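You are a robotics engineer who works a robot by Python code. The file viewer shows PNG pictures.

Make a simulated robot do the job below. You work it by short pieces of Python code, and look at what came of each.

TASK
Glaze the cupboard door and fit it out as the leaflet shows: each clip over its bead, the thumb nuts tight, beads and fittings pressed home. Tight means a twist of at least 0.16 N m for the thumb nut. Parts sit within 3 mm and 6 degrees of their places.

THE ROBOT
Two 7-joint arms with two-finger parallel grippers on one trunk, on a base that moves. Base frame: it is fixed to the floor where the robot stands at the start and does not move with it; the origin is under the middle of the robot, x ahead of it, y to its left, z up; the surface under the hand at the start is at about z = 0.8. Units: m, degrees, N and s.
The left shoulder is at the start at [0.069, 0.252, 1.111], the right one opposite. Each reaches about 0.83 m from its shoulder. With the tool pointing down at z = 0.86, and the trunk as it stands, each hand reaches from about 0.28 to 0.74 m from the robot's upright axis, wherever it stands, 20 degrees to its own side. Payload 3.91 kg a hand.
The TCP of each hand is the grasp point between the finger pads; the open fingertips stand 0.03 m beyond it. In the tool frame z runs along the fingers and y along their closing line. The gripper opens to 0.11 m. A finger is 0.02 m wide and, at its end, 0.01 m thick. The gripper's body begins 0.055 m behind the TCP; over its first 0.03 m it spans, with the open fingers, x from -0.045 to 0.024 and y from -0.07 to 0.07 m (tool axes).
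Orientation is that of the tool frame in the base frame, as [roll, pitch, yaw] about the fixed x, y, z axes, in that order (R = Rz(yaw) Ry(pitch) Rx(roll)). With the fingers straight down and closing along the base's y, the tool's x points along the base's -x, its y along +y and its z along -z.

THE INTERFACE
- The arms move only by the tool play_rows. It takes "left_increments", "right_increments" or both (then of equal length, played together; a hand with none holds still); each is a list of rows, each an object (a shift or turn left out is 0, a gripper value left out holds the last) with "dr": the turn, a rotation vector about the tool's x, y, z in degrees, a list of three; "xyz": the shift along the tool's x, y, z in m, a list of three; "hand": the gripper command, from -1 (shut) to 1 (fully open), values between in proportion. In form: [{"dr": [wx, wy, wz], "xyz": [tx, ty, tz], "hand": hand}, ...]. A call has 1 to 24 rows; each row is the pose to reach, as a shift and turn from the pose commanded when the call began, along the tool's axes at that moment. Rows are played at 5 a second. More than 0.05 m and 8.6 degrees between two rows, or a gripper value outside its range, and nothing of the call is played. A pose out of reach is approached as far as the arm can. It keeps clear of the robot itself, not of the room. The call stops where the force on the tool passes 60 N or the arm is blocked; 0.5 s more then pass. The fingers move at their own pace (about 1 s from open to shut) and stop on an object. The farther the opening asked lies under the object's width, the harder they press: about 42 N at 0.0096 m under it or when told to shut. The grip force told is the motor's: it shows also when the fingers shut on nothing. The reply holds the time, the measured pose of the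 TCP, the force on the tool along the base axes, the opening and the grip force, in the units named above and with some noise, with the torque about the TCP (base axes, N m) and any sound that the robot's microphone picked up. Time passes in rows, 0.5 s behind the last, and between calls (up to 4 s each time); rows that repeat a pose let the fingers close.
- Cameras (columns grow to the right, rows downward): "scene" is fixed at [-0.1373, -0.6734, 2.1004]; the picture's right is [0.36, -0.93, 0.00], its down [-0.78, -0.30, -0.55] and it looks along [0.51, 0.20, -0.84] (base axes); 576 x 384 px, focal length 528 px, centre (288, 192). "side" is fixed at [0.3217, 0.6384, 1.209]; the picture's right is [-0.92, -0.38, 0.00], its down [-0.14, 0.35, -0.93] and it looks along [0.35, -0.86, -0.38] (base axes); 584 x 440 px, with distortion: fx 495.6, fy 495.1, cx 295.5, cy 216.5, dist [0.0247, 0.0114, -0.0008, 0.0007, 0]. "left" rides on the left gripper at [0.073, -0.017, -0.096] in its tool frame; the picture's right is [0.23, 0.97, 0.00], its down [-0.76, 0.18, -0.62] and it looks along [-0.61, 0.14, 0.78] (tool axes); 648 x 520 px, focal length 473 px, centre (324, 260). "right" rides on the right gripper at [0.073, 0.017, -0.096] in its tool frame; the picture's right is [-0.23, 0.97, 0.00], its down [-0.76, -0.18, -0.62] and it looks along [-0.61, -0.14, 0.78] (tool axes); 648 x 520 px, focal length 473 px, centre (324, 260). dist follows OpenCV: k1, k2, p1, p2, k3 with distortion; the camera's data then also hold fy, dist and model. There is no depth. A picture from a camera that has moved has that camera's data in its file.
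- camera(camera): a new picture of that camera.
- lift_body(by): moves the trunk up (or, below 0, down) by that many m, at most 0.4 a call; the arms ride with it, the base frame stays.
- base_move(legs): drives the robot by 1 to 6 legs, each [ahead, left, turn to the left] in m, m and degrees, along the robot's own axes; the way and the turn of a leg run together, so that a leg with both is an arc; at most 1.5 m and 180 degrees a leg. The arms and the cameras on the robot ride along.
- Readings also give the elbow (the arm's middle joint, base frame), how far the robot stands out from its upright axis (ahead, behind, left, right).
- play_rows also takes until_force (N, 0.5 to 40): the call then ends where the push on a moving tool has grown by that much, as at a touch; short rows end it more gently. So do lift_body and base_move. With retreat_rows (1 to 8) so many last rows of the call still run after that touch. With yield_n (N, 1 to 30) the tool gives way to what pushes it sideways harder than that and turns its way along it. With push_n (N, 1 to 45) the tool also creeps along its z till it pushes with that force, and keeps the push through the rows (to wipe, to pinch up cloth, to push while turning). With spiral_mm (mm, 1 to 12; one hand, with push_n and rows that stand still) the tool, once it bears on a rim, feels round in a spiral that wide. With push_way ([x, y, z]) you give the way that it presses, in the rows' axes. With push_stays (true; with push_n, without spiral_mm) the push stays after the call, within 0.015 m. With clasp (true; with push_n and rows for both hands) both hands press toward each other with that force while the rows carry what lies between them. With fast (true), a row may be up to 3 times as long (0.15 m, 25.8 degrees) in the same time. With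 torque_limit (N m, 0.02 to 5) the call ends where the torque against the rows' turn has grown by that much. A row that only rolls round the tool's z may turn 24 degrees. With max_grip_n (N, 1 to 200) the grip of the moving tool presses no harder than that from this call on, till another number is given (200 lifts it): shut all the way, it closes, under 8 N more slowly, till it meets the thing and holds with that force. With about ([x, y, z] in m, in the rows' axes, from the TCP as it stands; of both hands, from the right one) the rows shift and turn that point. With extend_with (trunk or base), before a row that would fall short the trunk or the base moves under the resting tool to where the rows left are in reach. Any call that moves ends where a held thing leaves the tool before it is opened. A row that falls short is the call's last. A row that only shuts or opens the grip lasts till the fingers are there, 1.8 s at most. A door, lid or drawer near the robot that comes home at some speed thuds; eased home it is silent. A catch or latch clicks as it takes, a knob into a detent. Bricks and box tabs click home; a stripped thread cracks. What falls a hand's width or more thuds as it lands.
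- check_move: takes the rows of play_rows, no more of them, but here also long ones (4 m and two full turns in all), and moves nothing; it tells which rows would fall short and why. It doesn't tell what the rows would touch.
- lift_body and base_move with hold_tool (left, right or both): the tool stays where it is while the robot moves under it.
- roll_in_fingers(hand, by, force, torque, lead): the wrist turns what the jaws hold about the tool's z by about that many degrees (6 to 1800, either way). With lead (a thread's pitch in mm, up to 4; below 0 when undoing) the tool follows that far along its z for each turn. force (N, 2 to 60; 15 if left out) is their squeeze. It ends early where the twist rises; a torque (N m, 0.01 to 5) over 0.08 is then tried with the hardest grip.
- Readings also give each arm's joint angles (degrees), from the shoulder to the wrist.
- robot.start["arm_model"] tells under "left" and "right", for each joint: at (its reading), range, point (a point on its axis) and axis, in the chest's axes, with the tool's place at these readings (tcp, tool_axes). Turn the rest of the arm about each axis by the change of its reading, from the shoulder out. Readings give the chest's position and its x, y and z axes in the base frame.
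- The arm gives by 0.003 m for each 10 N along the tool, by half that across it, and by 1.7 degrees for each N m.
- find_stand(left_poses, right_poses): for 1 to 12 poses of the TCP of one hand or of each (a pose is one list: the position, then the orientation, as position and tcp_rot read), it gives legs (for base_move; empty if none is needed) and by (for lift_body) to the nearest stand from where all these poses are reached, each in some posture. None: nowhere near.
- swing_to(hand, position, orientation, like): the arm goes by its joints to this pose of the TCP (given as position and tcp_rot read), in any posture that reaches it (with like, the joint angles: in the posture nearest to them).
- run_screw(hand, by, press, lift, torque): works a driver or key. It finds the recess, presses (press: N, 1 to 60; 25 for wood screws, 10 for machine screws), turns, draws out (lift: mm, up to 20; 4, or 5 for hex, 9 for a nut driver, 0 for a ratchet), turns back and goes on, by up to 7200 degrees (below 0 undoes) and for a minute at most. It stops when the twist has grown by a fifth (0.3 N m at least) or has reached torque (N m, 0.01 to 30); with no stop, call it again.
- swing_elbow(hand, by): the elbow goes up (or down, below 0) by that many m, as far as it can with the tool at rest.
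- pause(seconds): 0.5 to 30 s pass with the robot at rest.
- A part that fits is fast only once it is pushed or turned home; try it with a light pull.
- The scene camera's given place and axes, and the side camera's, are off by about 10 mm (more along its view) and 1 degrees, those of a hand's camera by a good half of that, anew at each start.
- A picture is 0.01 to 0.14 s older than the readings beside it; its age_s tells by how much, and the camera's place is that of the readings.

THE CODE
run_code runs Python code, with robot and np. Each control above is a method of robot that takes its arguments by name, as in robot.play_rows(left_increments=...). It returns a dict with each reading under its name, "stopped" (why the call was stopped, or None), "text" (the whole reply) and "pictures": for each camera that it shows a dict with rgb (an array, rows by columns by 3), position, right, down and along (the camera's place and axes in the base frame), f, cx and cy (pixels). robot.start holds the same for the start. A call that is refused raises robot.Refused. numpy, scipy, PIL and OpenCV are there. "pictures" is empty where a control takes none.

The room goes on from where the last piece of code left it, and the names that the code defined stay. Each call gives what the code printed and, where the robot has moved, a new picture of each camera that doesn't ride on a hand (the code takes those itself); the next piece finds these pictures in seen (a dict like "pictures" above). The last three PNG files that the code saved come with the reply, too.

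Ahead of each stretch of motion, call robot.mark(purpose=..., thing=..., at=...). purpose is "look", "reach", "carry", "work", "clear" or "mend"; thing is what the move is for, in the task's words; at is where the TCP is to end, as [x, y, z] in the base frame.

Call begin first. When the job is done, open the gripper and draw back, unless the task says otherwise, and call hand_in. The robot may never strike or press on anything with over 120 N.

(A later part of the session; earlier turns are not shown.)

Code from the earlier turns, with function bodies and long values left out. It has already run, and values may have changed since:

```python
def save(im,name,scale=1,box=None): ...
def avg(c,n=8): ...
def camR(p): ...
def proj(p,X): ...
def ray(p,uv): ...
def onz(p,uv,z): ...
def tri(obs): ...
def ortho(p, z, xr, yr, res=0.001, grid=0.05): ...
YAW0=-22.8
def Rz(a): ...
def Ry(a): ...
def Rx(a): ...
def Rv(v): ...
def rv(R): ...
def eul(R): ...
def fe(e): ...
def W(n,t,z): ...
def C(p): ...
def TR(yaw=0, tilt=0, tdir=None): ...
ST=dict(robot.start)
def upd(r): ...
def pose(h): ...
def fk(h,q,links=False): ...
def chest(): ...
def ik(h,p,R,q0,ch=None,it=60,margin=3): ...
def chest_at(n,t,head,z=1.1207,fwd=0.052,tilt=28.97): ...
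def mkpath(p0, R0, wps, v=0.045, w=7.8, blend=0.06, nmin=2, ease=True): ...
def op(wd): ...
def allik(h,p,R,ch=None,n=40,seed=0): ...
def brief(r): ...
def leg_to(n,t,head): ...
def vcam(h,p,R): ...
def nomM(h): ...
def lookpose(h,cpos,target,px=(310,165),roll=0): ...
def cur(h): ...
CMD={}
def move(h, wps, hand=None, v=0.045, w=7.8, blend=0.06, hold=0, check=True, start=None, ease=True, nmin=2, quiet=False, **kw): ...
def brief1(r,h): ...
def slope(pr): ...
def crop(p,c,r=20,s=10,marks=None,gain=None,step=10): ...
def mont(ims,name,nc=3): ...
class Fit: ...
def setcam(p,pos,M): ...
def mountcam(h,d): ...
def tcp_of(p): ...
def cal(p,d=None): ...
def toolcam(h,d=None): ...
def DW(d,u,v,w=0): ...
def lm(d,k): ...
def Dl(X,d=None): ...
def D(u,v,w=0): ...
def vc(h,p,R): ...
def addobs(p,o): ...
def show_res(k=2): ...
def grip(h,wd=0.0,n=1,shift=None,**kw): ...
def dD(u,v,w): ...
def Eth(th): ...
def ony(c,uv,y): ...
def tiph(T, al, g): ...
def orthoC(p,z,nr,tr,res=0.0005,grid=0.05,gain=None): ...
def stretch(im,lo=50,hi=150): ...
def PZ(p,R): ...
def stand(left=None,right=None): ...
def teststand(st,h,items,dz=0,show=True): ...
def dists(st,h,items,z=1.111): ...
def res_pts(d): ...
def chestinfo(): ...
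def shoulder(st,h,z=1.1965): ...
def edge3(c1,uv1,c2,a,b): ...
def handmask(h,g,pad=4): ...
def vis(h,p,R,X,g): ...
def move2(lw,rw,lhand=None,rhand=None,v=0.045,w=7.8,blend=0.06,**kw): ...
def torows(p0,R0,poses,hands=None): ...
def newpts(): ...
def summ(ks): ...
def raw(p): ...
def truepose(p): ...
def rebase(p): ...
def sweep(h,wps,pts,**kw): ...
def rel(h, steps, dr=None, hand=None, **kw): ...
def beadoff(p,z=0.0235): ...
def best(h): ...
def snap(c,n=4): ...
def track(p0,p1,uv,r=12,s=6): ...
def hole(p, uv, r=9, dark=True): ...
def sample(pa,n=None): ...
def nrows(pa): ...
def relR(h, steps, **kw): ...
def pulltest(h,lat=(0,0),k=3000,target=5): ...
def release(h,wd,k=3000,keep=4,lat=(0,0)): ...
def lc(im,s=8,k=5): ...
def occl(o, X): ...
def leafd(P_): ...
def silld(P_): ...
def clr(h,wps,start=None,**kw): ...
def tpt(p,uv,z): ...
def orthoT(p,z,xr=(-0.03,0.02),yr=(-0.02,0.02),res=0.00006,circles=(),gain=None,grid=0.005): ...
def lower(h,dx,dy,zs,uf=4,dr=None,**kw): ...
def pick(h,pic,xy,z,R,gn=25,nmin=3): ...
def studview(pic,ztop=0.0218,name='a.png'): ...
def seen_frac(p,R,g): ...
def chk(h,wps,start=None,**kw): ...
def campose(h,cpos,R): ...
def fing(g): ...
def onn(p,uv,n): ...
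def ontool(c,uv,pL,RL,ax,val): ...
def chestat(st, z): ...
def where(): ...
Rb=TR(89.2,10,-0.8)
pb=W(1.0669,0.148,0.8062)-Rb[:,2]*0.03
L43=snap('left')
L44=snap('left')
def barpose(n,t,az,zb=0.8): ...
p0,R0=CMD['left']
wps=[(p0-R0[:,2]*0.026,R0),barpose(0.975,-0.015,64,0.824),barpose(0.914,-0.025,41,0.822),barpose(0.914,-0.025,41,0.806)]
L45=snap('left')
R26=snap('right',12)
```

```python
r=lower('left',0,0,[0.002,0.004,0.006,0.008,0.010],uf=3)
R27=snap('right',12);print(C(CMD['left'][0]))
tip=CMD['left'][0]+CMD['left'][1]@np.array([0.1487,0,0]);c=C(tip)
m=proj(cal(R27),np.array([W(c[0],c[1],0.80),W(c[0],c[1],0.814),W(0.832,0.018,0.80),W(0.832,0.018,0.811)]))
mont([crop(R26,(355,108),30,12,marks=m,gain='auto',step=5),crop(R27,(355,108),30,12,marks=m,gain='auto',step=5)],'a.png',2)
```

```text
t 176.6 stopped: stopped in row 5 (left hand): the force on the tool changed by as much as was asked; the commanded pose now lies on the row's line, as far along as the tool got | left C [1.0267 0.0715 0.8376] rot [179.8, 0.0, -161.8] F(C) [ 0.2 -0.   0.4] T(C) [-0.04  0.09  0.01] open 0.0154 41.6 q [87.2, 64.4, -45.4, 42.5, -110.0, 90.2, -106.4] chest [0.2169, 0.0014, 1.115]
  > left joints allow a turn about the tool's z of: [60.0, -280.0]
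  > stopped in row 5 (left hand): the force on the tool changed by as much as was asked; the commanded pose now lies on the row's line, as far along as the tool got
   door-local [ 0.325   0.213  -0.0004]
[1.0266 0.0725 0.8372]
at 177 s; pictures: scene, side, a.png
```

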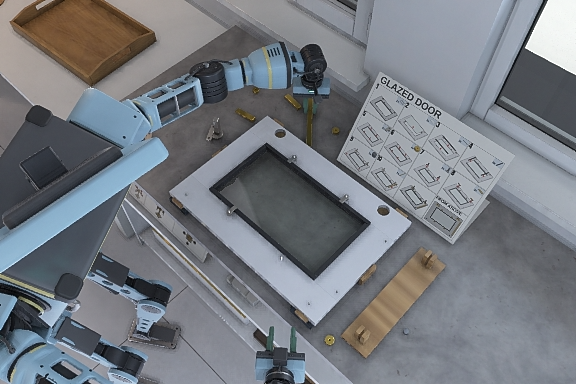

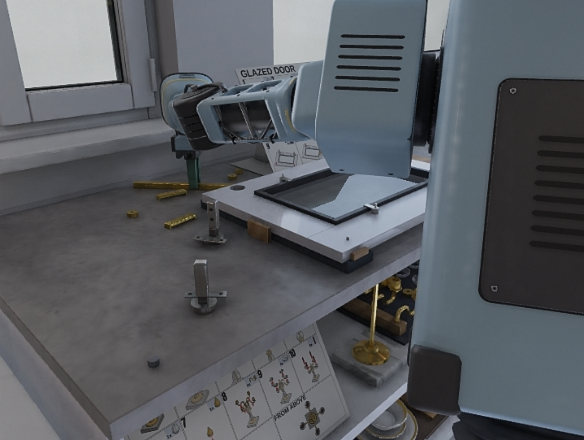

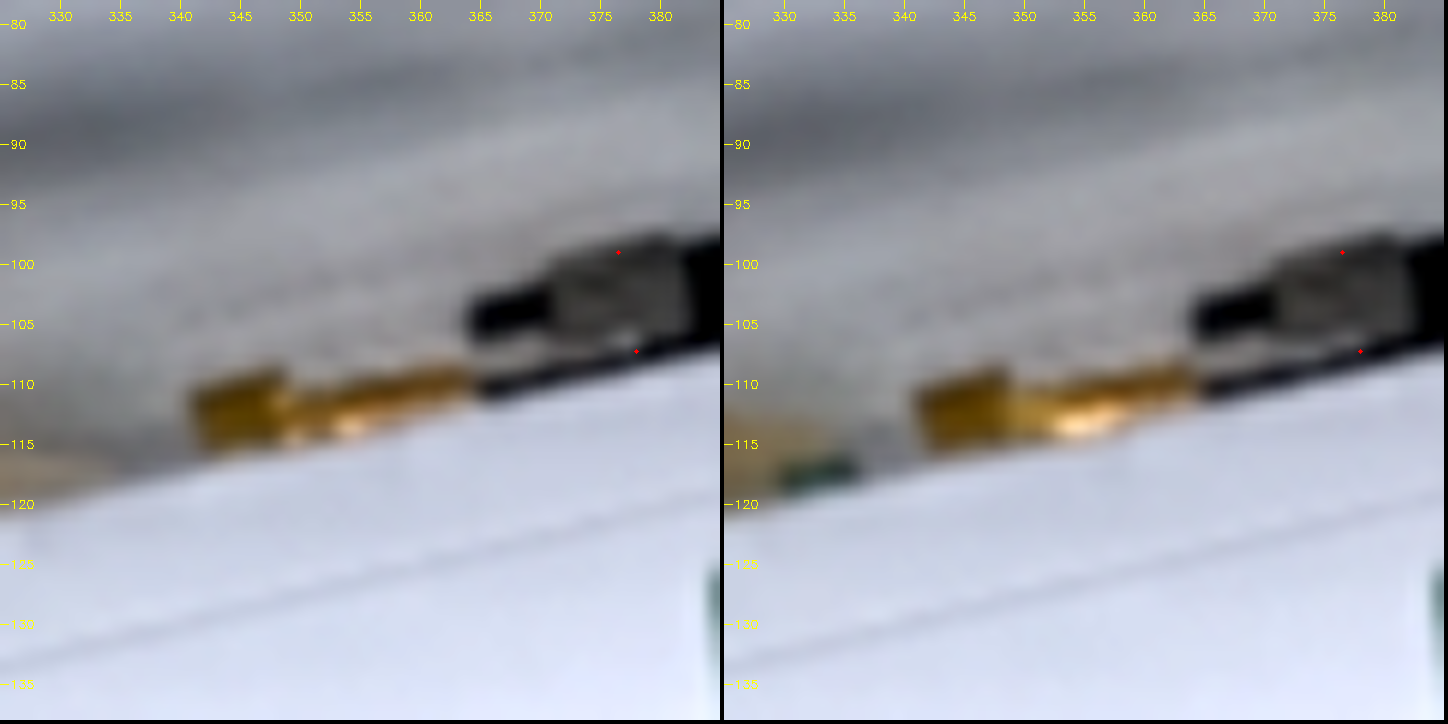

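```python
zb=CMD['left'][0][2]-0.0365+0.0003
ins=[(0.898,-0.016,35),(0.884,-0.004,30),(0.872,0.008,25),(0.860,0.021,19),(0.850,0.033,13.5),(0.840,0.040,9),(0.825,0.0405,7),(0.806,0.0385,7),(0.787,0.036,7)]
def segd(q,n,t,az):
    d=np.array([np.cos(np.radians(az)),np.sin(np.radians(az))]);v=np.array(q)-[n,t];s=np.clip(v@d,0,0.3);return round(float(np.linalg.norm(v-s*d)),4)
for n,t,az in ins:
    print((n,t,az),'end n',round(n+0.3*np.cos(np.radians(az))+0.008*np.sin(np.radians(az)),3),'batten',segd((0.912,0.066),n,t,az),'cover',segd((1.022,0.106),n,t,az),'clip',segd((0.832,0.018),n,t,az),C(barpose(n,t,az)[0]).round(3))
ps=[barpose(*x,zb) for x in ins]
def rows_through(h,ps,step=0.008,**kw):
    p0,R0=CMD[h];seq=[];a=(p0,R0)
    for b in ps:
        k=max(1,int(np.ceil(max(np.linalg.norm(b[0]-a[0])/step,np.linalg.norm(rv(b[1]@a[1].T))/3))))
        seq+=[(a[0]+(b[0]-a[0])*(i+1)/k,Rv(rv(b[1]@a[1].T)*(i+1)/k)@a[1]) for i in range(k)];a=b
    assert len(seq)<=24,len(seq)
    rows=torows(p0,R0,seq);t=robot.check_move(**{h+'_increments':rows})['text'];assert 'every row is in reach' in t,t
    r=robot.play_rows(**{h+'_increments':rows},**kw);brief1(r,h);CMD[h]=best(h) if r['stopped'] else seq[-1];return r
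robot.mark(purpose='work',thing='clip under the door (raked out with the brass bar)',at=[float(x) for x in ps[-1][0]])
r=rows_through('left',ps,step=0.01,until_force=7)
R28=snap('right',12);save(crop(R28,(370,105),45,12,marks=m,gain='auto',step=5),'a.png');L46=snap('left');save(L46,'b.png',1.3)
```

```text
(0.898, -0.016, 35) end n 1.148 batten 0.0591 cover 0.0288 clip 0.0742 [1.02  0.069 0.836]
(0.884, -0.004, 30) end n 1.148 batten 0.0466 cover 0.0263 clip 0.0565 [1.013 0.07  0.836]
(0.872, 0.008, 25) end n 1.147 batten 0.0357 cover 0.0254 clip 0.0412 [1.007 0.071 0.836]
(0.86, 0.021, 19) end n 1.146 batten 0.0256 cover 0.0276 clip 0.0282 [1.001 0.069 0.836]
(0.85, 0.033, 13.5) end n 1.144 batten 0.0176 cover 0.0308 clip 0.0234 [0.995 0.068 0.836]
(0.84, 0.04, 9) end n 1.138 batten 0.0144 cover 0.0367 clip 0.0234 [0.987 0.063 0.836]
(0.825, 0.0405, 7) end n 1.124 batten 0.0147 cover 0.041 clip 0.0232 [0.973 0.059 0.836]
(0.806, 0.0385, 7) end n 1.105 batten 0.0144 cover 0.0407 clip 0.0235 [0.954 0.057 0.836]
(0.787, 0.036, 7) end n 1.086 batten 0.0145 cover 0.0408 clip 0.0233 [0.935 0.054 0.836]
t 181.7 stopped: None | left C [0.9333 0.0525 0.8366] rot [-179.9, 0.2, 164.2] F(C) [-0.8 -0.1  0.2] T(C) [-0.   -0.23 -0.01] open 0.0154 42.0 q [71.5, 78.6, -45.6, 78.9, -97.9, 85.3, -115.9] chest [0.2169, 0.0014, 1.115]
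  > left joints allow a turn about the tool's z of: [50.0, -290.0]
at 182 s; pictures: scene, side, a.png, b.png
```

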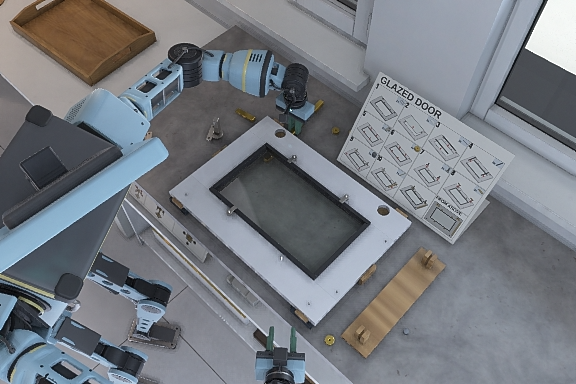

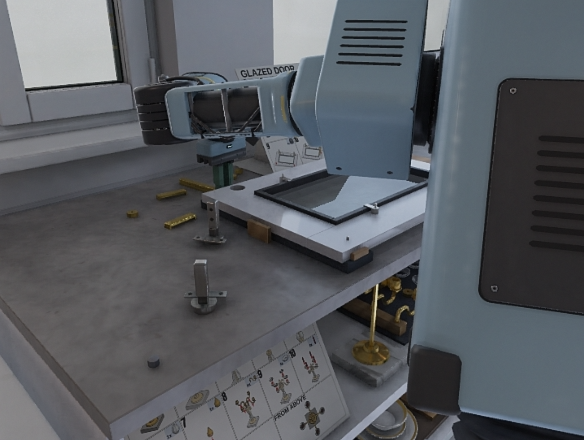

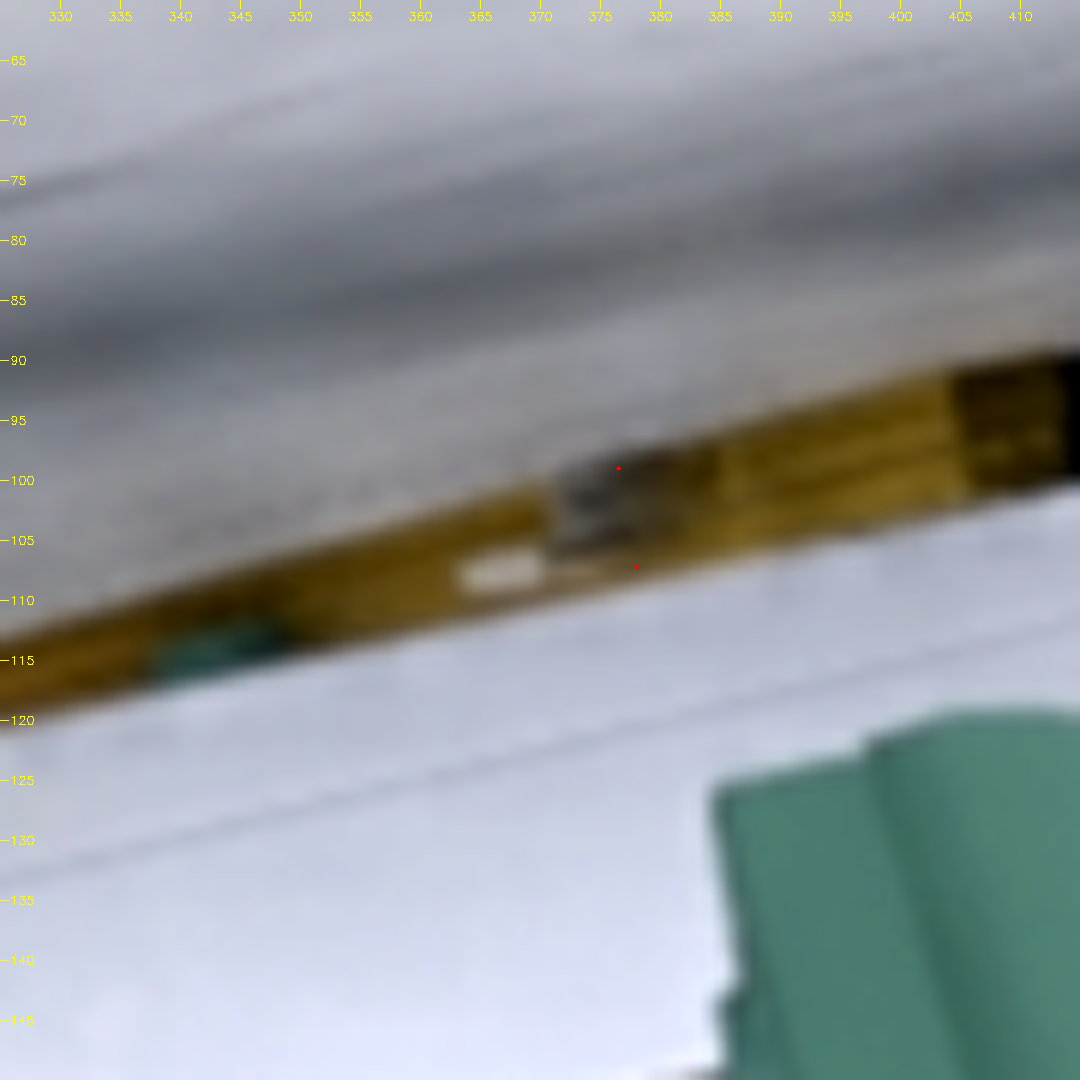

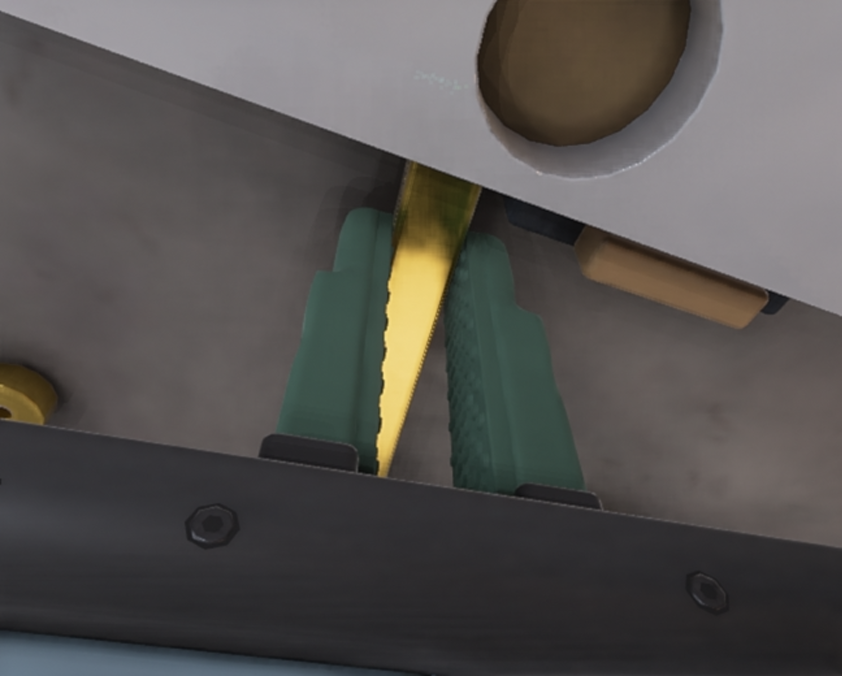

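```python
def piv(P_,az,rad): return (P_[0]-rad*np.cos(np.radians(az)),P_[1]-rad*np.sin(np.radians(az)),az)
Pb=(0.913,0.0515);Pc=(1.029,0.094)
sw=[piv(Pb,14,0.124),piv(Pb,20,0.122),piv(Pc,27,0.241),piv(Pc,34,0.236),piv(Pc,41,0.230),piv(Pc,47,0.224)]
for n,t,az in sw: print(np.round((n,t,az),3),'batten',segd((0.912,0.066),n,t,az),'cover',segd((1.022,0.106),n,t,az),C(barpose(n,t,az)[0]).round(3))
r=rows_through('left',[barpose(*x,zb+0.0008) for x in sw],step=0.005,until_force=7)
R29=snap('right',12);sc=snap('scene',10)
mont([crop(R29,(305,115),35,10,gain='auto',step=5),orthoC(cal(sc),0.811,(0.86,1.06),(-0.12,0.08),0.0003,grid=0.02,gain=0.7)],'a.png',2)
```

```text
[ 0.793  0.022 14.   ] batten 0.0143 cover 0.0265 [0.937 0.057 0.836]
[ 0.798  0.01  20.   ] batten 0.014 cover 0.0139 [0.938 0.061 0.836]
[ 0.814 -0.015 27.   ] batten 0.0282 cover 0.0139 [0.947 0.052 0.836]
[ 0.833 -0.038 34.   ] batten 0.0422 cover 0.0139 [0.957 0.045 0.836]
[ 0.855 -0.057 41.   ] batten 0.0556 cover 0.0136 [0.968 0.041 0.836]
[ 0.876 -0.07  47.   ] batten 0.0665 cover 0.0133 [0.978 0.039 0.836]
t 185.6 stopped: None | left C [0.9767 0.0378 0.8388] rot [-179.8, -0.2, -156.0] F(C) [ 0.3  0.2 -0.8] T(C) [-0.01  0.01  0.02] open 0.0154 42.1 q [78.9, 69.5, -44.1, 62.9, -104.8, 90.2, -85.4] chest [0.2171, 0.0013, 1.115]
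  > left joints allow a turn about the tool's z of: [80.0, -260.0]
at 186 s; pictures: scene, side, a.png
```

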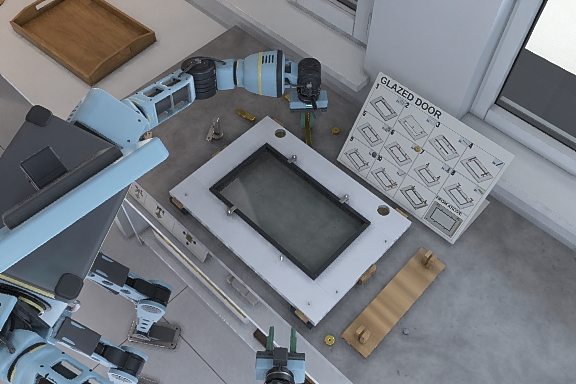

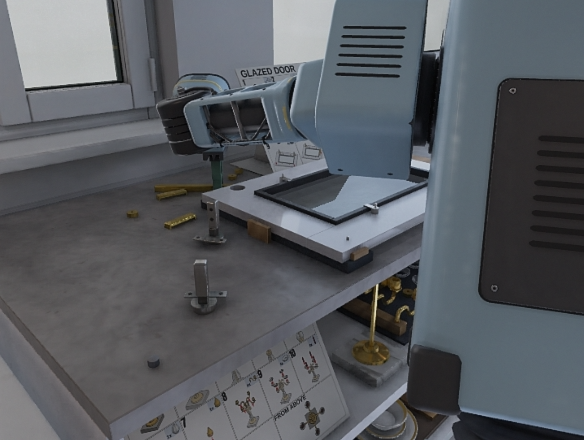

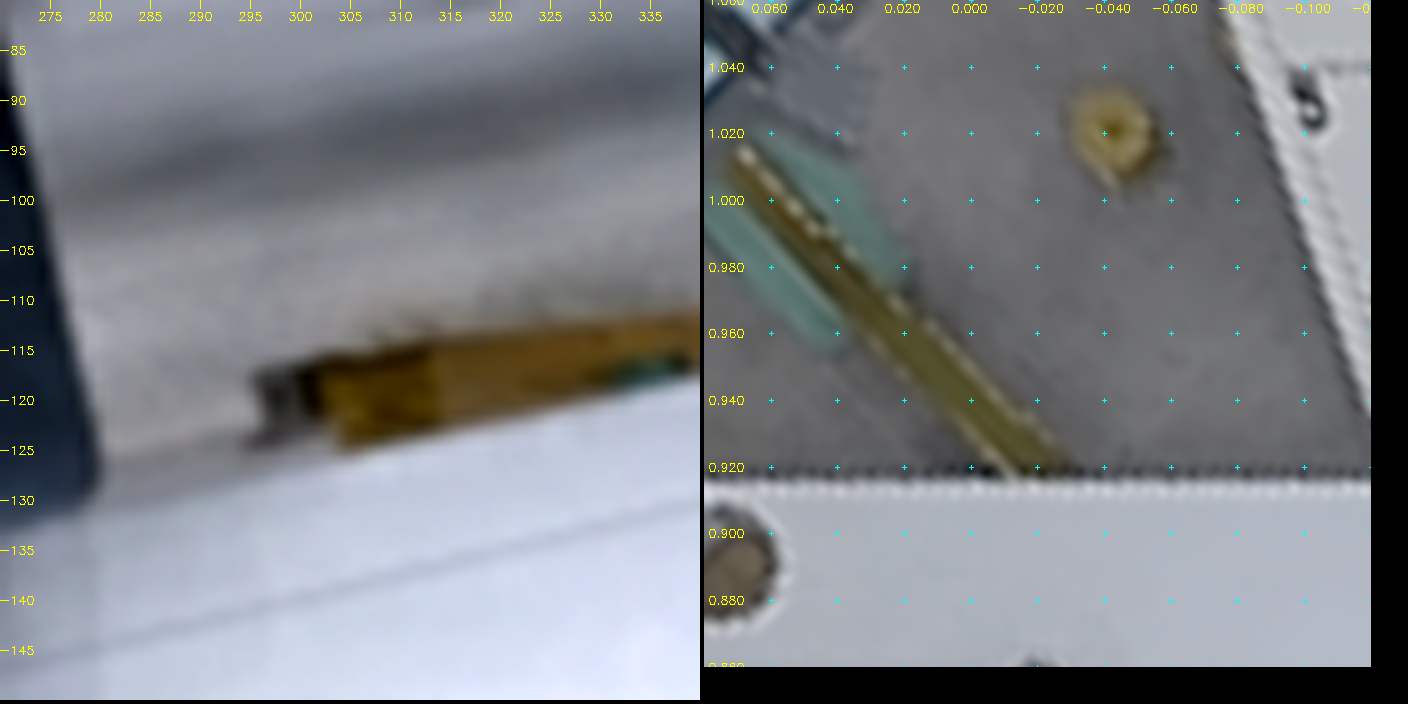

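```python
pL,RL=best('left');c29=cal(R29);o=np.asarray(c29['position'])
def tp(x,y,z=0.805): X=pL+RL@np.array([x,y,0]);X[2]=z;return X
print('tip corners',proj(c29,np.array([tp(0.1487,-0.008),tp(0.1487,0.008)])))
for s in(0.0,0.01,0.02,0.03,0.04,0.05):
    X=tp(0.1487-s,-0.0155);d=X-o;d[2]=0;d/=np.linalg.norm(d);e=X+np.cross(d,[0,0,1])*0.0075;print(s,C(X).round(3),proj(c29,e).round(1))
```

```text
tip corners [[302.9469 119.9122]
 [314.2524 117.2056]]
0.0 [ 0.886 -0.08   0.805] [292.3 122.4]
0.01 [ 0.893 -0.073  0.805] [294.1 122.2]
0.02 [ 0.9   -0.065  0.805] [295.8 122. ]
0.03 [ 0.907 -0.058  0.805] [297.5 121.8]
0.04 [ 0.914 -0.051  0.805] [299.1 121.6]
0.05 [ 0.921 -0.044  0.805] [300.7 121.4]
at 186 s; pictures: none, as the robot has not moved
```

```python
def barpose2(q,az,s,tilt,zt):
    # q: point of the centre line s from the tip; outer end raised by tilt; zt: height of the tip's underside
    R=Rv(Rz(YAW0+az)@np.array([0,-1.,0])*tilt)@TR(az);tipb=W(q[0]-s*np.cos(np.radians(az)),q[1]-s*np.sin(np.radians(az)),zt)
    return tipb-R@np.array([0.1487,0,0.0365]),R
CMD['left']=best('left');print(C(CMD['left'][0]+CMD['left'][1]@np.array([0.1487,0,0.0365])))
ps=[barpose2((0.8915,-0.0545),47,0.024,3.3,0.8012),barpose2((0.897,-0.058),56,0.027,3.3,0.8012),barpose2((0.903,-0.061),65,0.028,3.3,0.8012),barpose2((0.913,-0.061),74,0.028,3.3,0.8012),barpose2((0.927,-0.058),82,0.028,3.3,0.8012)]
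for p,R in ps: print([C(p+R@np.array([x,0,0.0365])).round(3).tolist() for x in(0.1487,0,-0.075,-0.151)])
r=rows_through('left',ps,step=0.006,until_force=7)
sc=snap('scene',16);R30=snap('right',12)
mont([crop(R30,(305,115),35,10,gain='auto',step=5),stretch(orthoC(cal(sc),0.811,(0.88,1.02),(-0.12,0.02),0.0002,grid=0.02))],'a.png',2)
```

```text
[ 0.8751 -0.0696  0.8017]
[[0.875, -0.072, 0.801], [0.976, 0.037, 0.81], [1.027, 0.091, 0.814], [1.079, 0.147, 0.818]]
[[0.882, -0.08, 0.801], [0.965, 0.043, 0.81], [1.007, 0.105, 0.814], [1.049, 0.168, 0.818]]
[[0.891, -0.086, 0.801], [0.954, 0.048, 0.81], [0.986, 0.116, 0.814], [1.018, 0.185, 0.818]]
[[0.905, -0.088, 0.801], [0.946, 0.055, 0.81], [0.967, 0.127, 0.814], [0.988, 0.2, 0.818]]
[[0.923, -0.086, 0.801], [0.944, 0.061, 0.81], [0.954, 0.135, 0.814], [0.965, 0.211, 0.818]]
t 188.8 stopped: None | left C [0.9435 0.0571 0.8475] rot [-179.8, 3.3, -120.7] F(C) [-0.3  0.2 -0.4] T(C) [-0.01 -0.   -0.02] open 0.0154 41.8 q [72.3, 76.3, -42.7, 76.5, -102.3, 91.1, -42.0] chest [0.217, 0.0014, 1.115]
  > left joints allow a turn about the tool's z of: [130.0, -210.0]
at 189 s; pictures: scene, side, a.png
```

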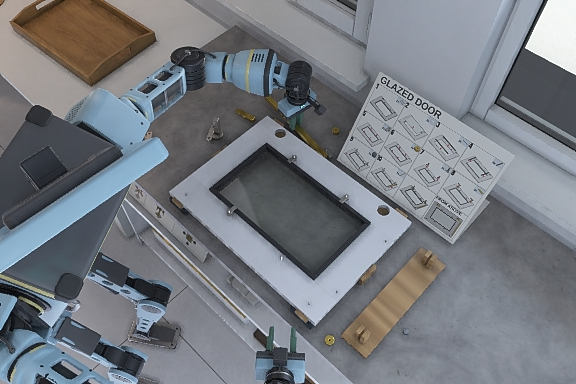

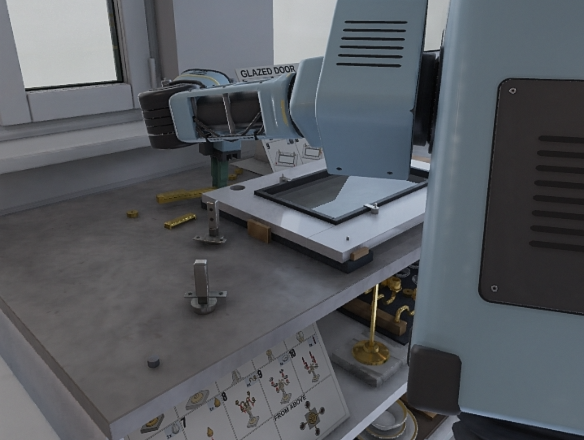

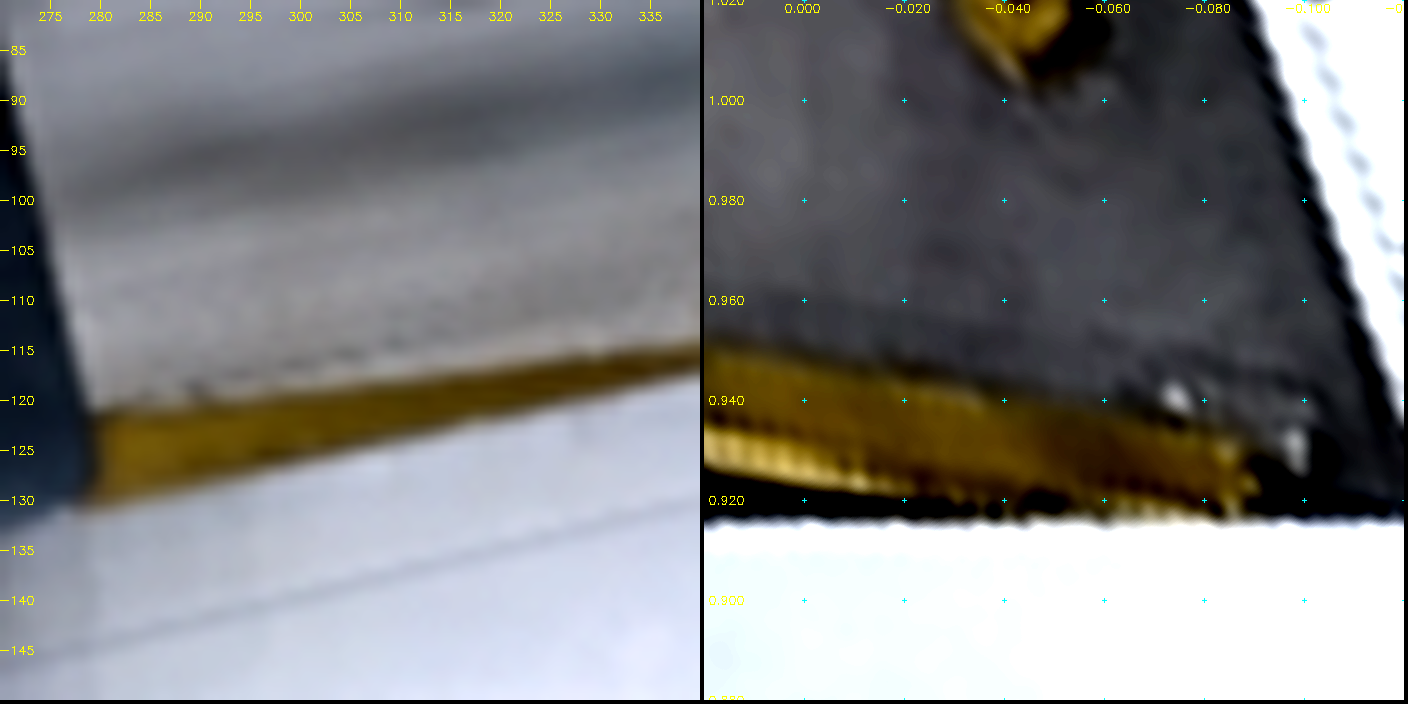

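```python
CMD['left']=best('left');p0,R0=CMD['left']
wps=[(p0+W(-0.002,0.004,0.035),R0),(W(0.93,0.24,0.885),TR(118)),(W(0.80,0.315,0.87),TR(170)),(W(0.77,0.307,0.8385),TR(180))]
def barclear(wps,**kw):
    for p,R,s in sample(mkpath(*CMD['left'],wps,**kw)):
        P_=np.array([C(p+R@np.array([x,0,0.0365])) for x in np.linspace(-0.151,0.149,31)])
        dB=np.hypot(P_[:,0]-0.757,P_[:,1]-0.215).min();dA=np.hypot(P_[:,0]-0.574,P_[:,1]-0.369).min()
        over=P_[(P_[:,0]<0.92)&(P_[:,1]<0.15)];print(round(s,2),P_[-1].round(3),P_[0].round(3),'hB',dB.round(3),'hA',dA.round(3),'door',over[:,2].min().round(3) if len(over) else None)
barclear(wps,blend=0.03);chk('left',wps,blend=0.03)
```

```text
0.8 [ 0.924 -0.082  0.826] [0.961 0.216 0.843] hB 0.203 hA 0.416 door None
1.21 [ 0.939 -0.048  0.839] [0.94  0.252 0.853] hB 0.183 hA 0.384 door None
1.42 [ 0.956 -0.01   0.842] [0.918 0.287 0.852] hB 0.169 hA 0.354 door None
1.63 [0.972 0.03  0.844] [0.896 0.32  0.85 ] hB 0.161 hA 0.326 door None
1.83 [0.988 0.072 0.847] [0.875 0.35  0.849] hB 0.161 hA 0.302 door None
2.03 [0.998 0.11  0.848] [0.851 0.371 0.848] hB 0.158 hA 0.277 door None
2.17 [0.997 0.134 0.846] [0.817 0.374 0.846] hB 0.143 hA 0.243 door None
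2.31 [0.993 0.157 0.844] [0.784 0.372 0.844] hB 0.129 hA 0.21 door None
2.46 [0.988 0.182 0.842] [0.752 0.368 0.842] hB 0.117 hA 0.178 door None
2.6 [0.98  0.209 0.84 ] [0.722 0.362 0.84 ] hB 0.109 hA 0.149 door None
2.74 [0.97  0.236 0.837] [0.695 0.356 0.837] hB 0.104 hA 0.122 door None
2.88 [0.958 0.265 0.835] [0.67  0.348 0.835] hB 0.104 hA 0.098 door None
3.15 [0.943 0.29  0.827] [0.646 0.335 0.827] hB 0.102 hA 0.08 door None
3.67 [0.929 0.301 0.813] [0.629 0.318 0.813] hB 0.096 hA 0.075 door None
3.93 [0.921 0.306 0.804] [0.621 0.31  0.804] hB 0.093 hA 0.076 door None
4.0 [0.919 0.307 0.802] [0.619 0.307 0.802] hB 0.092 hA 0.077 door None
left 16 rows: every row is in reach
at 189 s; pictures: scene, side
```

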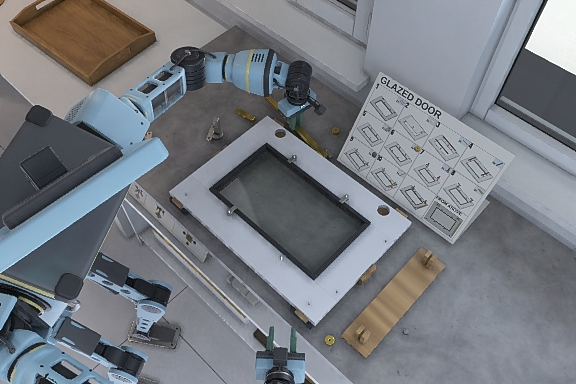

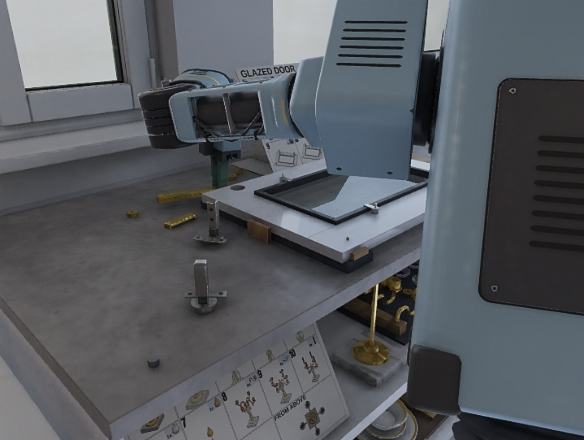

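```python
CMD['right']=best('right')
def iktrace(h,wps,every=2,**kw):
    q=np.array(ST[h+'_joint angles'],float)
    for i,(p,R,s) in enumerate(sample(mkpath(*CMD[h],wps,**kw))):
        q,e1,e2,ps=ik(h,p,R,q)
        if i%every==0 or s>=len(wps): print(round(s,2),q.round(0),round(e1,3),round(e2,1),'elbow',C(ps[3]).round(2))
for rw in([(W(0.15,-0.43,0.98),TR(-60))],[(W(0.27,-0.33,0.88),TR(20,55)),(W(0.15,-0.43,0.98),TR(-60))],[(W(0.25,-0.36,0.86),TR(0,55)),(W(0.15,-0.43,0.98),TR(-75))]):
    chk('right',rw);iktrace('right',rw)
```

```text
right 18 rows: right hand would fall short: row 6, 7, 8, 9, 10, 11, 12, 13, 14, 15, 16, 17, 18 (row 6: joint 3, 5 at its end (1 is at the shoulder); short by 0.019 m and 7.0 degrees; another posture of the arm reaches the last pose; with extend_with the robot looks for a place from which the rows are in reach)
0.04 [ 124.   23. -136.   71. -160.  -53. -119.] 0.0 0.0 elbow [ 0.05 -0.38  1.11]
0.17 [ 135.   28. -142.   86. -158.  -40. -110.] 0.0 0.0 elbow [ 0.02 -0.38  1.16]
0.29 [ 141.   35. -144.   97. -161.  -27.  -98.] 0.005 3.9 elbow [-0.02 -0.38  1.19]
0.42 [ 145.   42. -144.  108. -161.  -14.  -90.] 0.019 12.2 elbow [-0.07 -0.37  1.19]
0.55 [  97.   55.  -66.  111.  -90.   67. -169.] 0.002 1.0 elbow [-0.13 -0.36  1.03]
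0.67 [ 101.   57.  -67.  113.  -91.   77. -156.] 0.0 0.0 elbow [-0.14 -0.36  1.05]
0.8 [ 106.   58.  -68.  114.  -91.   87. -143.] 0.0 0.0 elbow [-0.14 -0.36  1.07]
0.93 [ 111.   58.  -70.  112.  -89.   98. -133.] 0.0 0.0 elbow [-0.14 -0.36  1.09]
0.99 [ 113.   58.  -70.  111.  -88.  104. -128.] 0.0 0.0 elbow [-0.14 -0.36  1.09]
right 18 rows: right hand would fall short: row 4, 5, 6, 7, 8, 9, 10, 11, 12, 13, 14, 15, 16, 17, 18 (row 4: joint 3, 5 at its end (1 is at the shoulder); short by 0.007 m and 1.0 degrees; another posture of the arm reaches the last pose; with extend_with the robot looks for a place from which the rows are in reach)
0.16 [ 126.   26. -136.   78. -160.  -49. -122.] 0.0 0.0 elbow [ 0.03 -0.39  1.12]
0.71 [ 139.   41. -143.  107. -161.  -26. -122.] 0.0 0.0 elbow [-0.06 -0.38  1.17]
1.09 [ 143.   54. -144.  124. -161.   -5. -118.] 0.015 6.9 elbow [-0.13 -0.36  1.17]
1.25 [ 154.   56. -144.  129.  -93.   18. -169.] 0.007 4.2 elbow [-0.15 -0.34  1.2 ]
1.42 [ 143.   65. -122.  126.  -85.   42. -167.] 0.0 0.0 elbow [-0.18 -0.34  1.16]
1.58 [ 148.   63. -123.  125.  -84.   53. -154.] 0.0 0.0 elbow [-0.18 -0.34  1.17]
1.74 [ 152.   60. -124.  121.  -80.   63. -144.] 0.0 0.0 elbow [-0.17 -0.34  1.19]
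1.91 [ 155.   57. -125.  115.  -75.   74. -136.] 0.0 0.0 elbow [-0.15 -0.34  1.21]
1.99 [ 156.   55. -126.  112.  -72.   79. -132.] 0.0 0.0 elbow [-0.14 -0.34  1.22]
right 20 rows: every row is in reach
0.1 [ 124.   25. -135.   75. -159.  -50. -122.] 0.0 0.0 elbow [ 0.04 -0.39  1.11]
0.45 [ 131.   39. -137.   98. -157.  -27. -124.] 0.0 0.0 elbow [-0.04 -0.39  1.14]
0.8 [ 136.   53. -139.  116. -154.   -7. -126.] 0.0 0.0 elbow [-0.12 -0.37  1.14]
1.08 [ 144.   59. -144.  127. -146.    9. -126.] 0.0 0.0 elbow [-0.16 -0.35  1.16]
1.24 [ 151.   61. -144.  130. -121.   21. -135.] 0.0 0.0 elbow [-0.17 -0.34  1.18]
1.41 [ 158.   59. -144.  130. -106.   32. -133.] 0.0 0.0 elbow [-0.17 -0.33  1.2 ]
1.57 [ 163.   56. -144.  127.  -92.   42. -130.] 0.0 0.0 elbow [-0.16 -0.33  1.23]
1.74 [ 167.   53. -143.  122.  -80.   52. -126.] 0.0 0.0 elbow [-0.15 -0.33  1.25]
1.9 [ 167.   50. -141.  116.  -70.   64. -122.] 0.0 0.0 elbow [-0.13 -0.33  1.26]
1.99 [ 167.   48. -141.  112.  -66.   69. -121.] 0.0 0.0 elbow [-0.13 -0.33  1.26]
2.0 [ 167.   48. -141.  111.  -65.   70. -120.] 0.0 0.0 elbow [-0.13 -0.33  1.26]
at 189 s; pictures: scene, side
```

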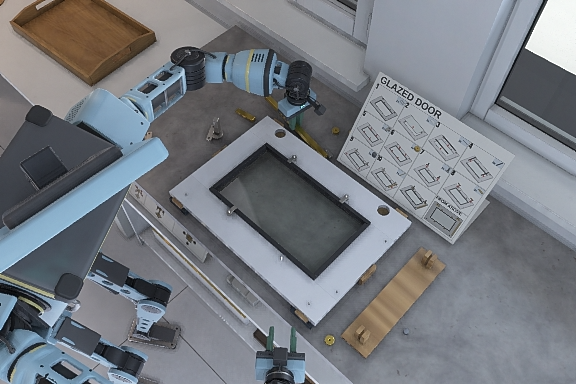

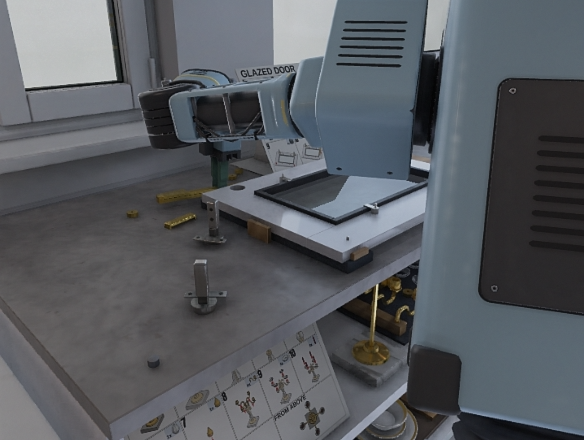

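```python
wps[-1]=(W(0.77,0.307,0.8372),TR(180))
robot.mark(purpose='carry',thing='brass bar',at=[float(x) for x in wps[-1][0]])
r=move('left',wps,blend=0.03)
print(C(best('left')[0]))
```

```text
t 192.4 stopped: None | left C [0.7702 0.3088 0.8388] rot [-179.7, 0.2, -22.8] F(C) [-0.5 -0.7 -1.4] T(C) [0.03 0.   0.  ] open 0.0154 42.0 q [57.6, 130.5, -84.1, 120.7, -72.0, 34.9, 42.9] chest [0.2168, 0.0006, 1.1145]
  > left joints allow a turn about the tool's z of: [220.0, -250.0]
[0.7698 0.3087 0.8377]
at 192 s; pictures: scene, side
```

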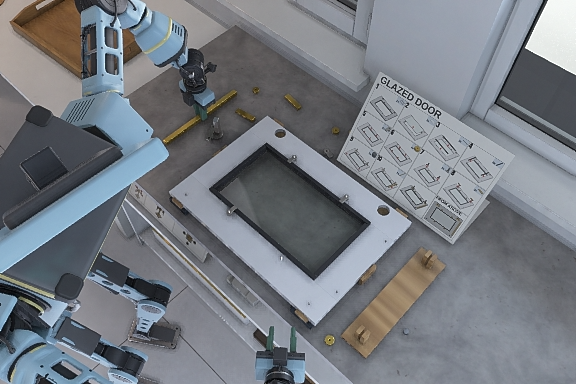

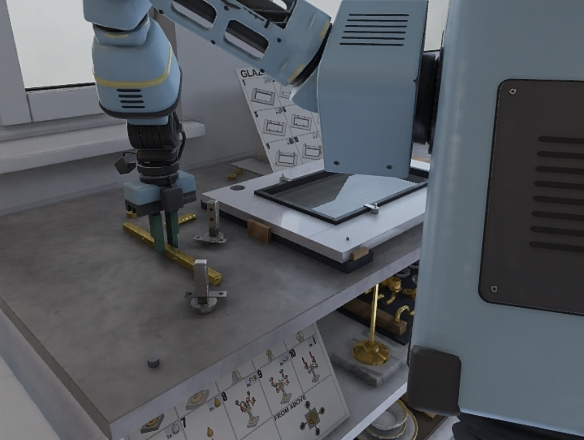

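```python
r=robot.play_rows(left_increments=[{'xyz':[0,0,0.0018]},{'xyz':[0,0,0.0018],'hand':op(0.026)}]);brief1(r,'left');CMD['left']=best('left');print(C(CMD['left'][0]))
BARC=C(CMD['left'][0]).copy()
sc=snap('scene',24);R31=snap('right',12)
mont([crop(R31,(295,120),25,14,gain='auto',step=5),stretch(orthoC(cal(sc),0.811,(0.90,0.98),(-0.12,-0.04),0.00012,grid=0.01))],'a.png',2)
```

```text
t 193.3 stopped: None | left C [0.7693 0.309  0.837 ] rot [-179.7, 0.2, -22.9] F(C) [ 0.7  0.8 -0.8] T(C) [ 0.01 -0.02 -0.02] open 0.0261 0.0 q [57.4, 130.2, -84.2, 120.7, -72.2, 34.6, 43.1] chest [0.2167, 0.0005, 1.1145]
  > left joints allow a turn about the tool's z of: [220.0, -250.0]
[0.7694 0.3086 0.8363]
at 193 s; pictures: scene, side, a.png
```

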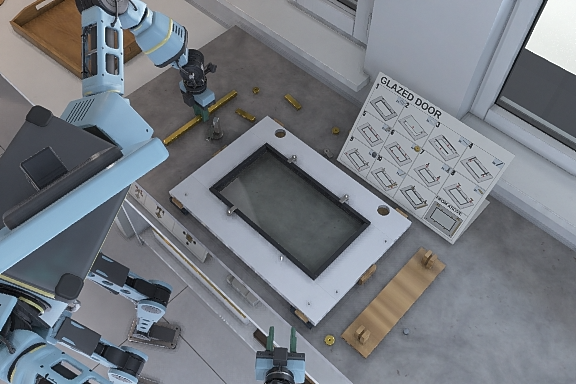

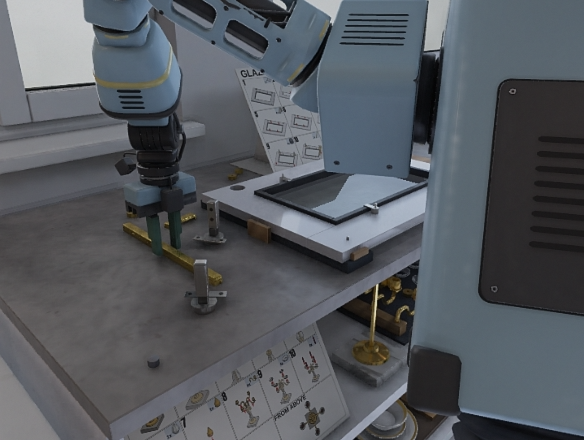

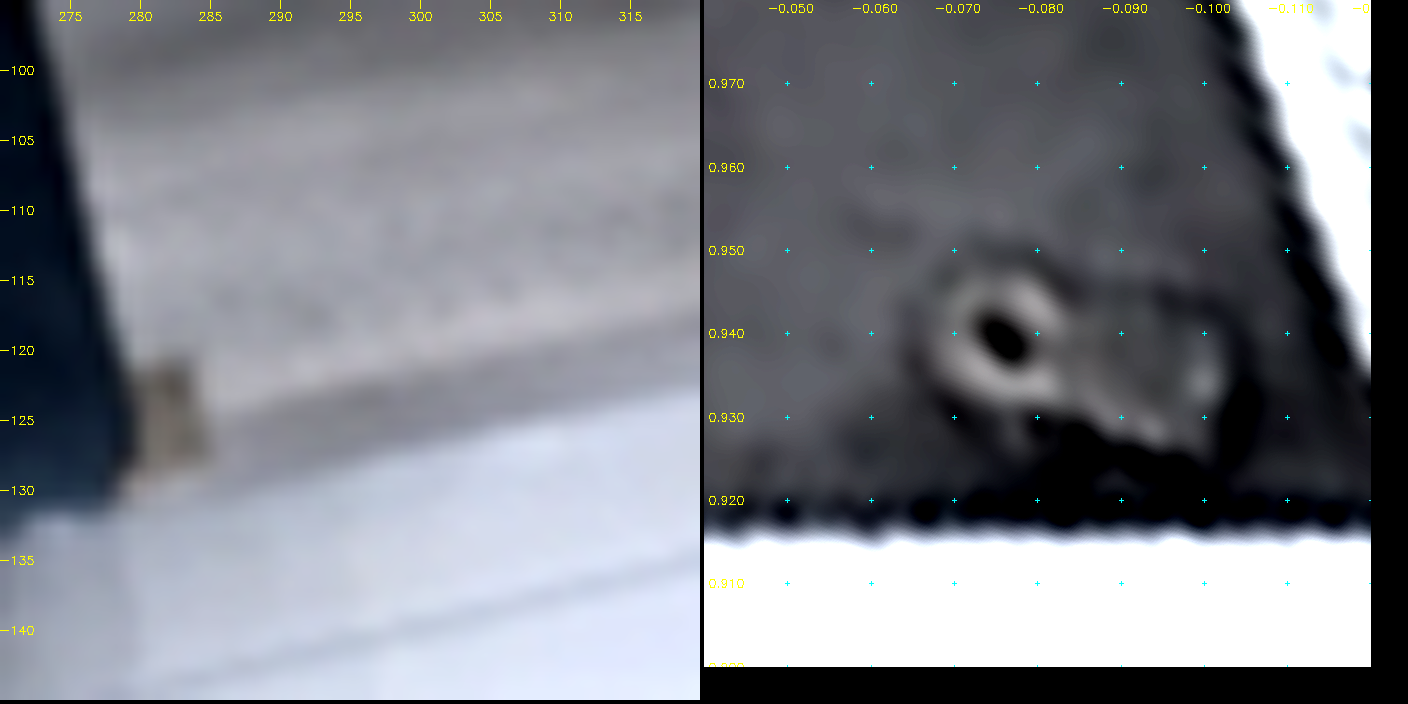

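```python
CMD['right']=best('right')
lw=[(CMD['left'][0]+[0,0,0.05],TR(180)),(W(0.86,0.22,0.915),TR(150)),(W(0.93,-0.04,0.895),TR(92)),(W(0.9395,-0.0757,0.858),TR(81))]
rw=[(W(0.25,-0.36,0.86),TR(0,55)),(W(0.15,-0.43,0.98),TR(-75))]
clr('left',lw);sweep('left',lw,[(0,0,0.03)])
robot.mark(purpose='reach',thing='clip',at=[float(x) for x in W(0.9395,-0.0757,0.833)])
r=move2(lw,rw)
L47=snap('left');zt=L47['tcp'][0][2]-0.811;print(C(L47['tcp'][0]));SH=where()
mont([orthoT(L47,zt,xr=(-0.015,0.035),gain='auto'),L47['rgb']],'a.png',2)
```

```text
min leaflet (np.float64(4.0), 0.012) min sill/wall (np.float64(3.93), 0.121) rows 16
0.53 [[0.769, 0.309, 0.833]]
1.21 [[0.79, 0.288, 0.861]]
1.48 [[0.813, 0.266, 0.87]]
1.73 [[0.836, 0.243, 0.877]]
1.99 [[0.854, 0.218, 0.882]]
2.12 [[0.868, 0.188, 0.882]]
2.25 [[0.878, 0.154, 0.88]]
2.39 [[0.887, 0.12, 0.877]]
2.52 [[0.896, 0.086, 0.875]]
2.65 [[0.905, 0.052, 0.872]]
2.78 [[0.914, 0.018, 0.869]]
2.91 [[0.923, -0.015, 0.865]]
3.21 [[0.932, -0.046, 0.854]]
3.69 [[0.937, -0.065, 0.839]]
3.93 [[0.939, -0.073, 0.831]]
4.0 [[0.94, -0.076, 0.828]]
t 197.6 stopped: None
  left C [ 0.9407 -0.0775  0.8601] rot [-179.9, 0.2, -121.7] F [-0.4, 0.5, -1.4] T [-0.01, 0.0, -0.02] open 0.0261 0.1 q [85.6, 52.4, -35.7, 59.7, -121.0, 101.1, -44.3]
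  right C [ 0.1488 -0.4297  0.9805] rot [-180.0, 0.0, 82.3] F [0.0, 0.5, 0.1] T [-0.02, -0.03, 0.01] open 0.0406 0.1 q [148.3, 57.1, -115.3, 111.3, -75.9, 84.2, -115.0]
  > left joints allow a turn about the tool's z of: [130.0, -230.0]
  > right joints allow a turn about the tool's z of: [290.0, -50.0]
[ 0.9406 -0.0771  0.8595]
base [0.173 0.132] -59.9 {'left': array([0.427, 0.196, 1.107]), 'right': array([-0.01 , -0.056,  1.107])} elbows [0.74 0.16 1.01] [-0.15 -0.35  1.19]
at 198 s; pictures: scene, side, a.png
```

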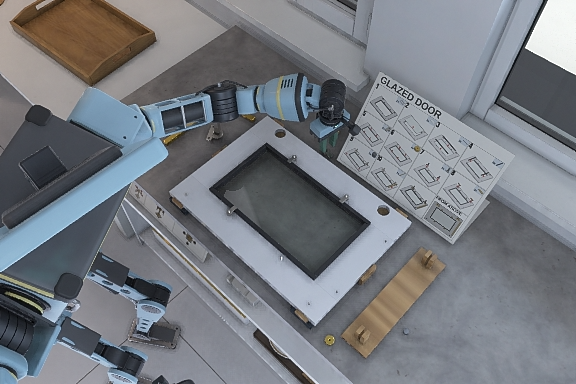

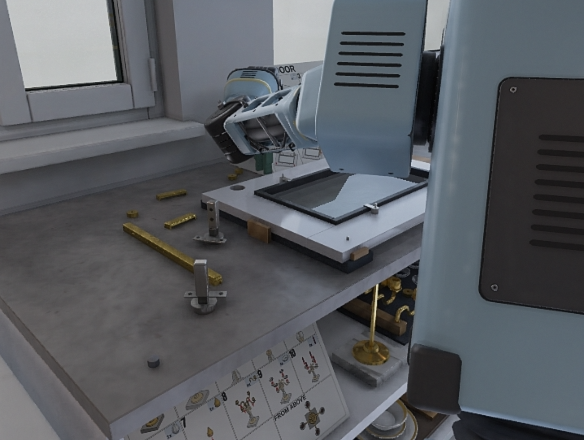

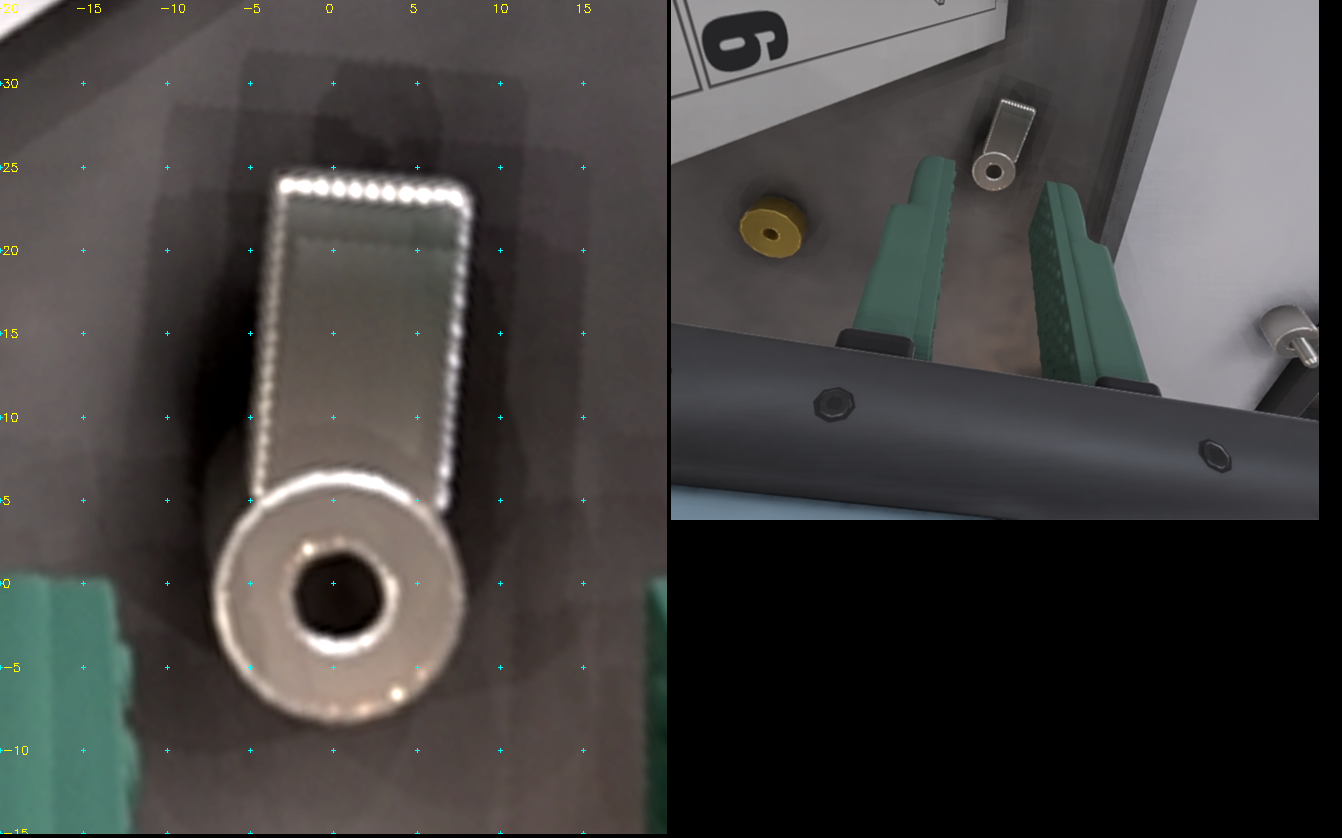

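```python
CMD['left']=best('left')
r=pick('left',L47,(-0.0016,0.00045),0.833,TR(80))
assert 0.012<r['left_opening']<0.016
L48=snap('left');zg=L48['tcp'][0][2];print('grip z',zg)
save(orthoT(L48,zg-0.811,xr=(-0.015,0.035),gain='auto'),'a.png')
```

```text
t 198.7 stopped: None | left C [ 0.9393 -0.0749  0.8327] rot [180.0, -0.3, -122.6] F(C) [-0.1  0.1  0.4] T(C) [-0.02  0.04  0.01] open 0.0261 0.0 q [82.8, 52.2, -35.9, 58.8, -120.4, 97.6, -45.8] chest [0.217, 0.0012, 1.1166]
  > left joints allow a turn about the tool's z of: [130.0, -230.0]
t 199.5 stopped: None | left C [ 0.9393 -0.0749  0.8326] rot [180.0, -0.4, -123.1] F(C) [ 0.3 -0.6  0.2] T(C) [ 0.   -0.03  0.  ] open 0.014 22.9 q [82.8, 52.2, -35.9, 58.8, -120.3, 97.5, -46.1] chest [0.217, 0.0011, 1.1166]
  > left joints allow a turn about the tool's z of: [130.0, -230.0]
grip z 0.8323550629117654
at 200 s; pictures: scene, side, a.png
```

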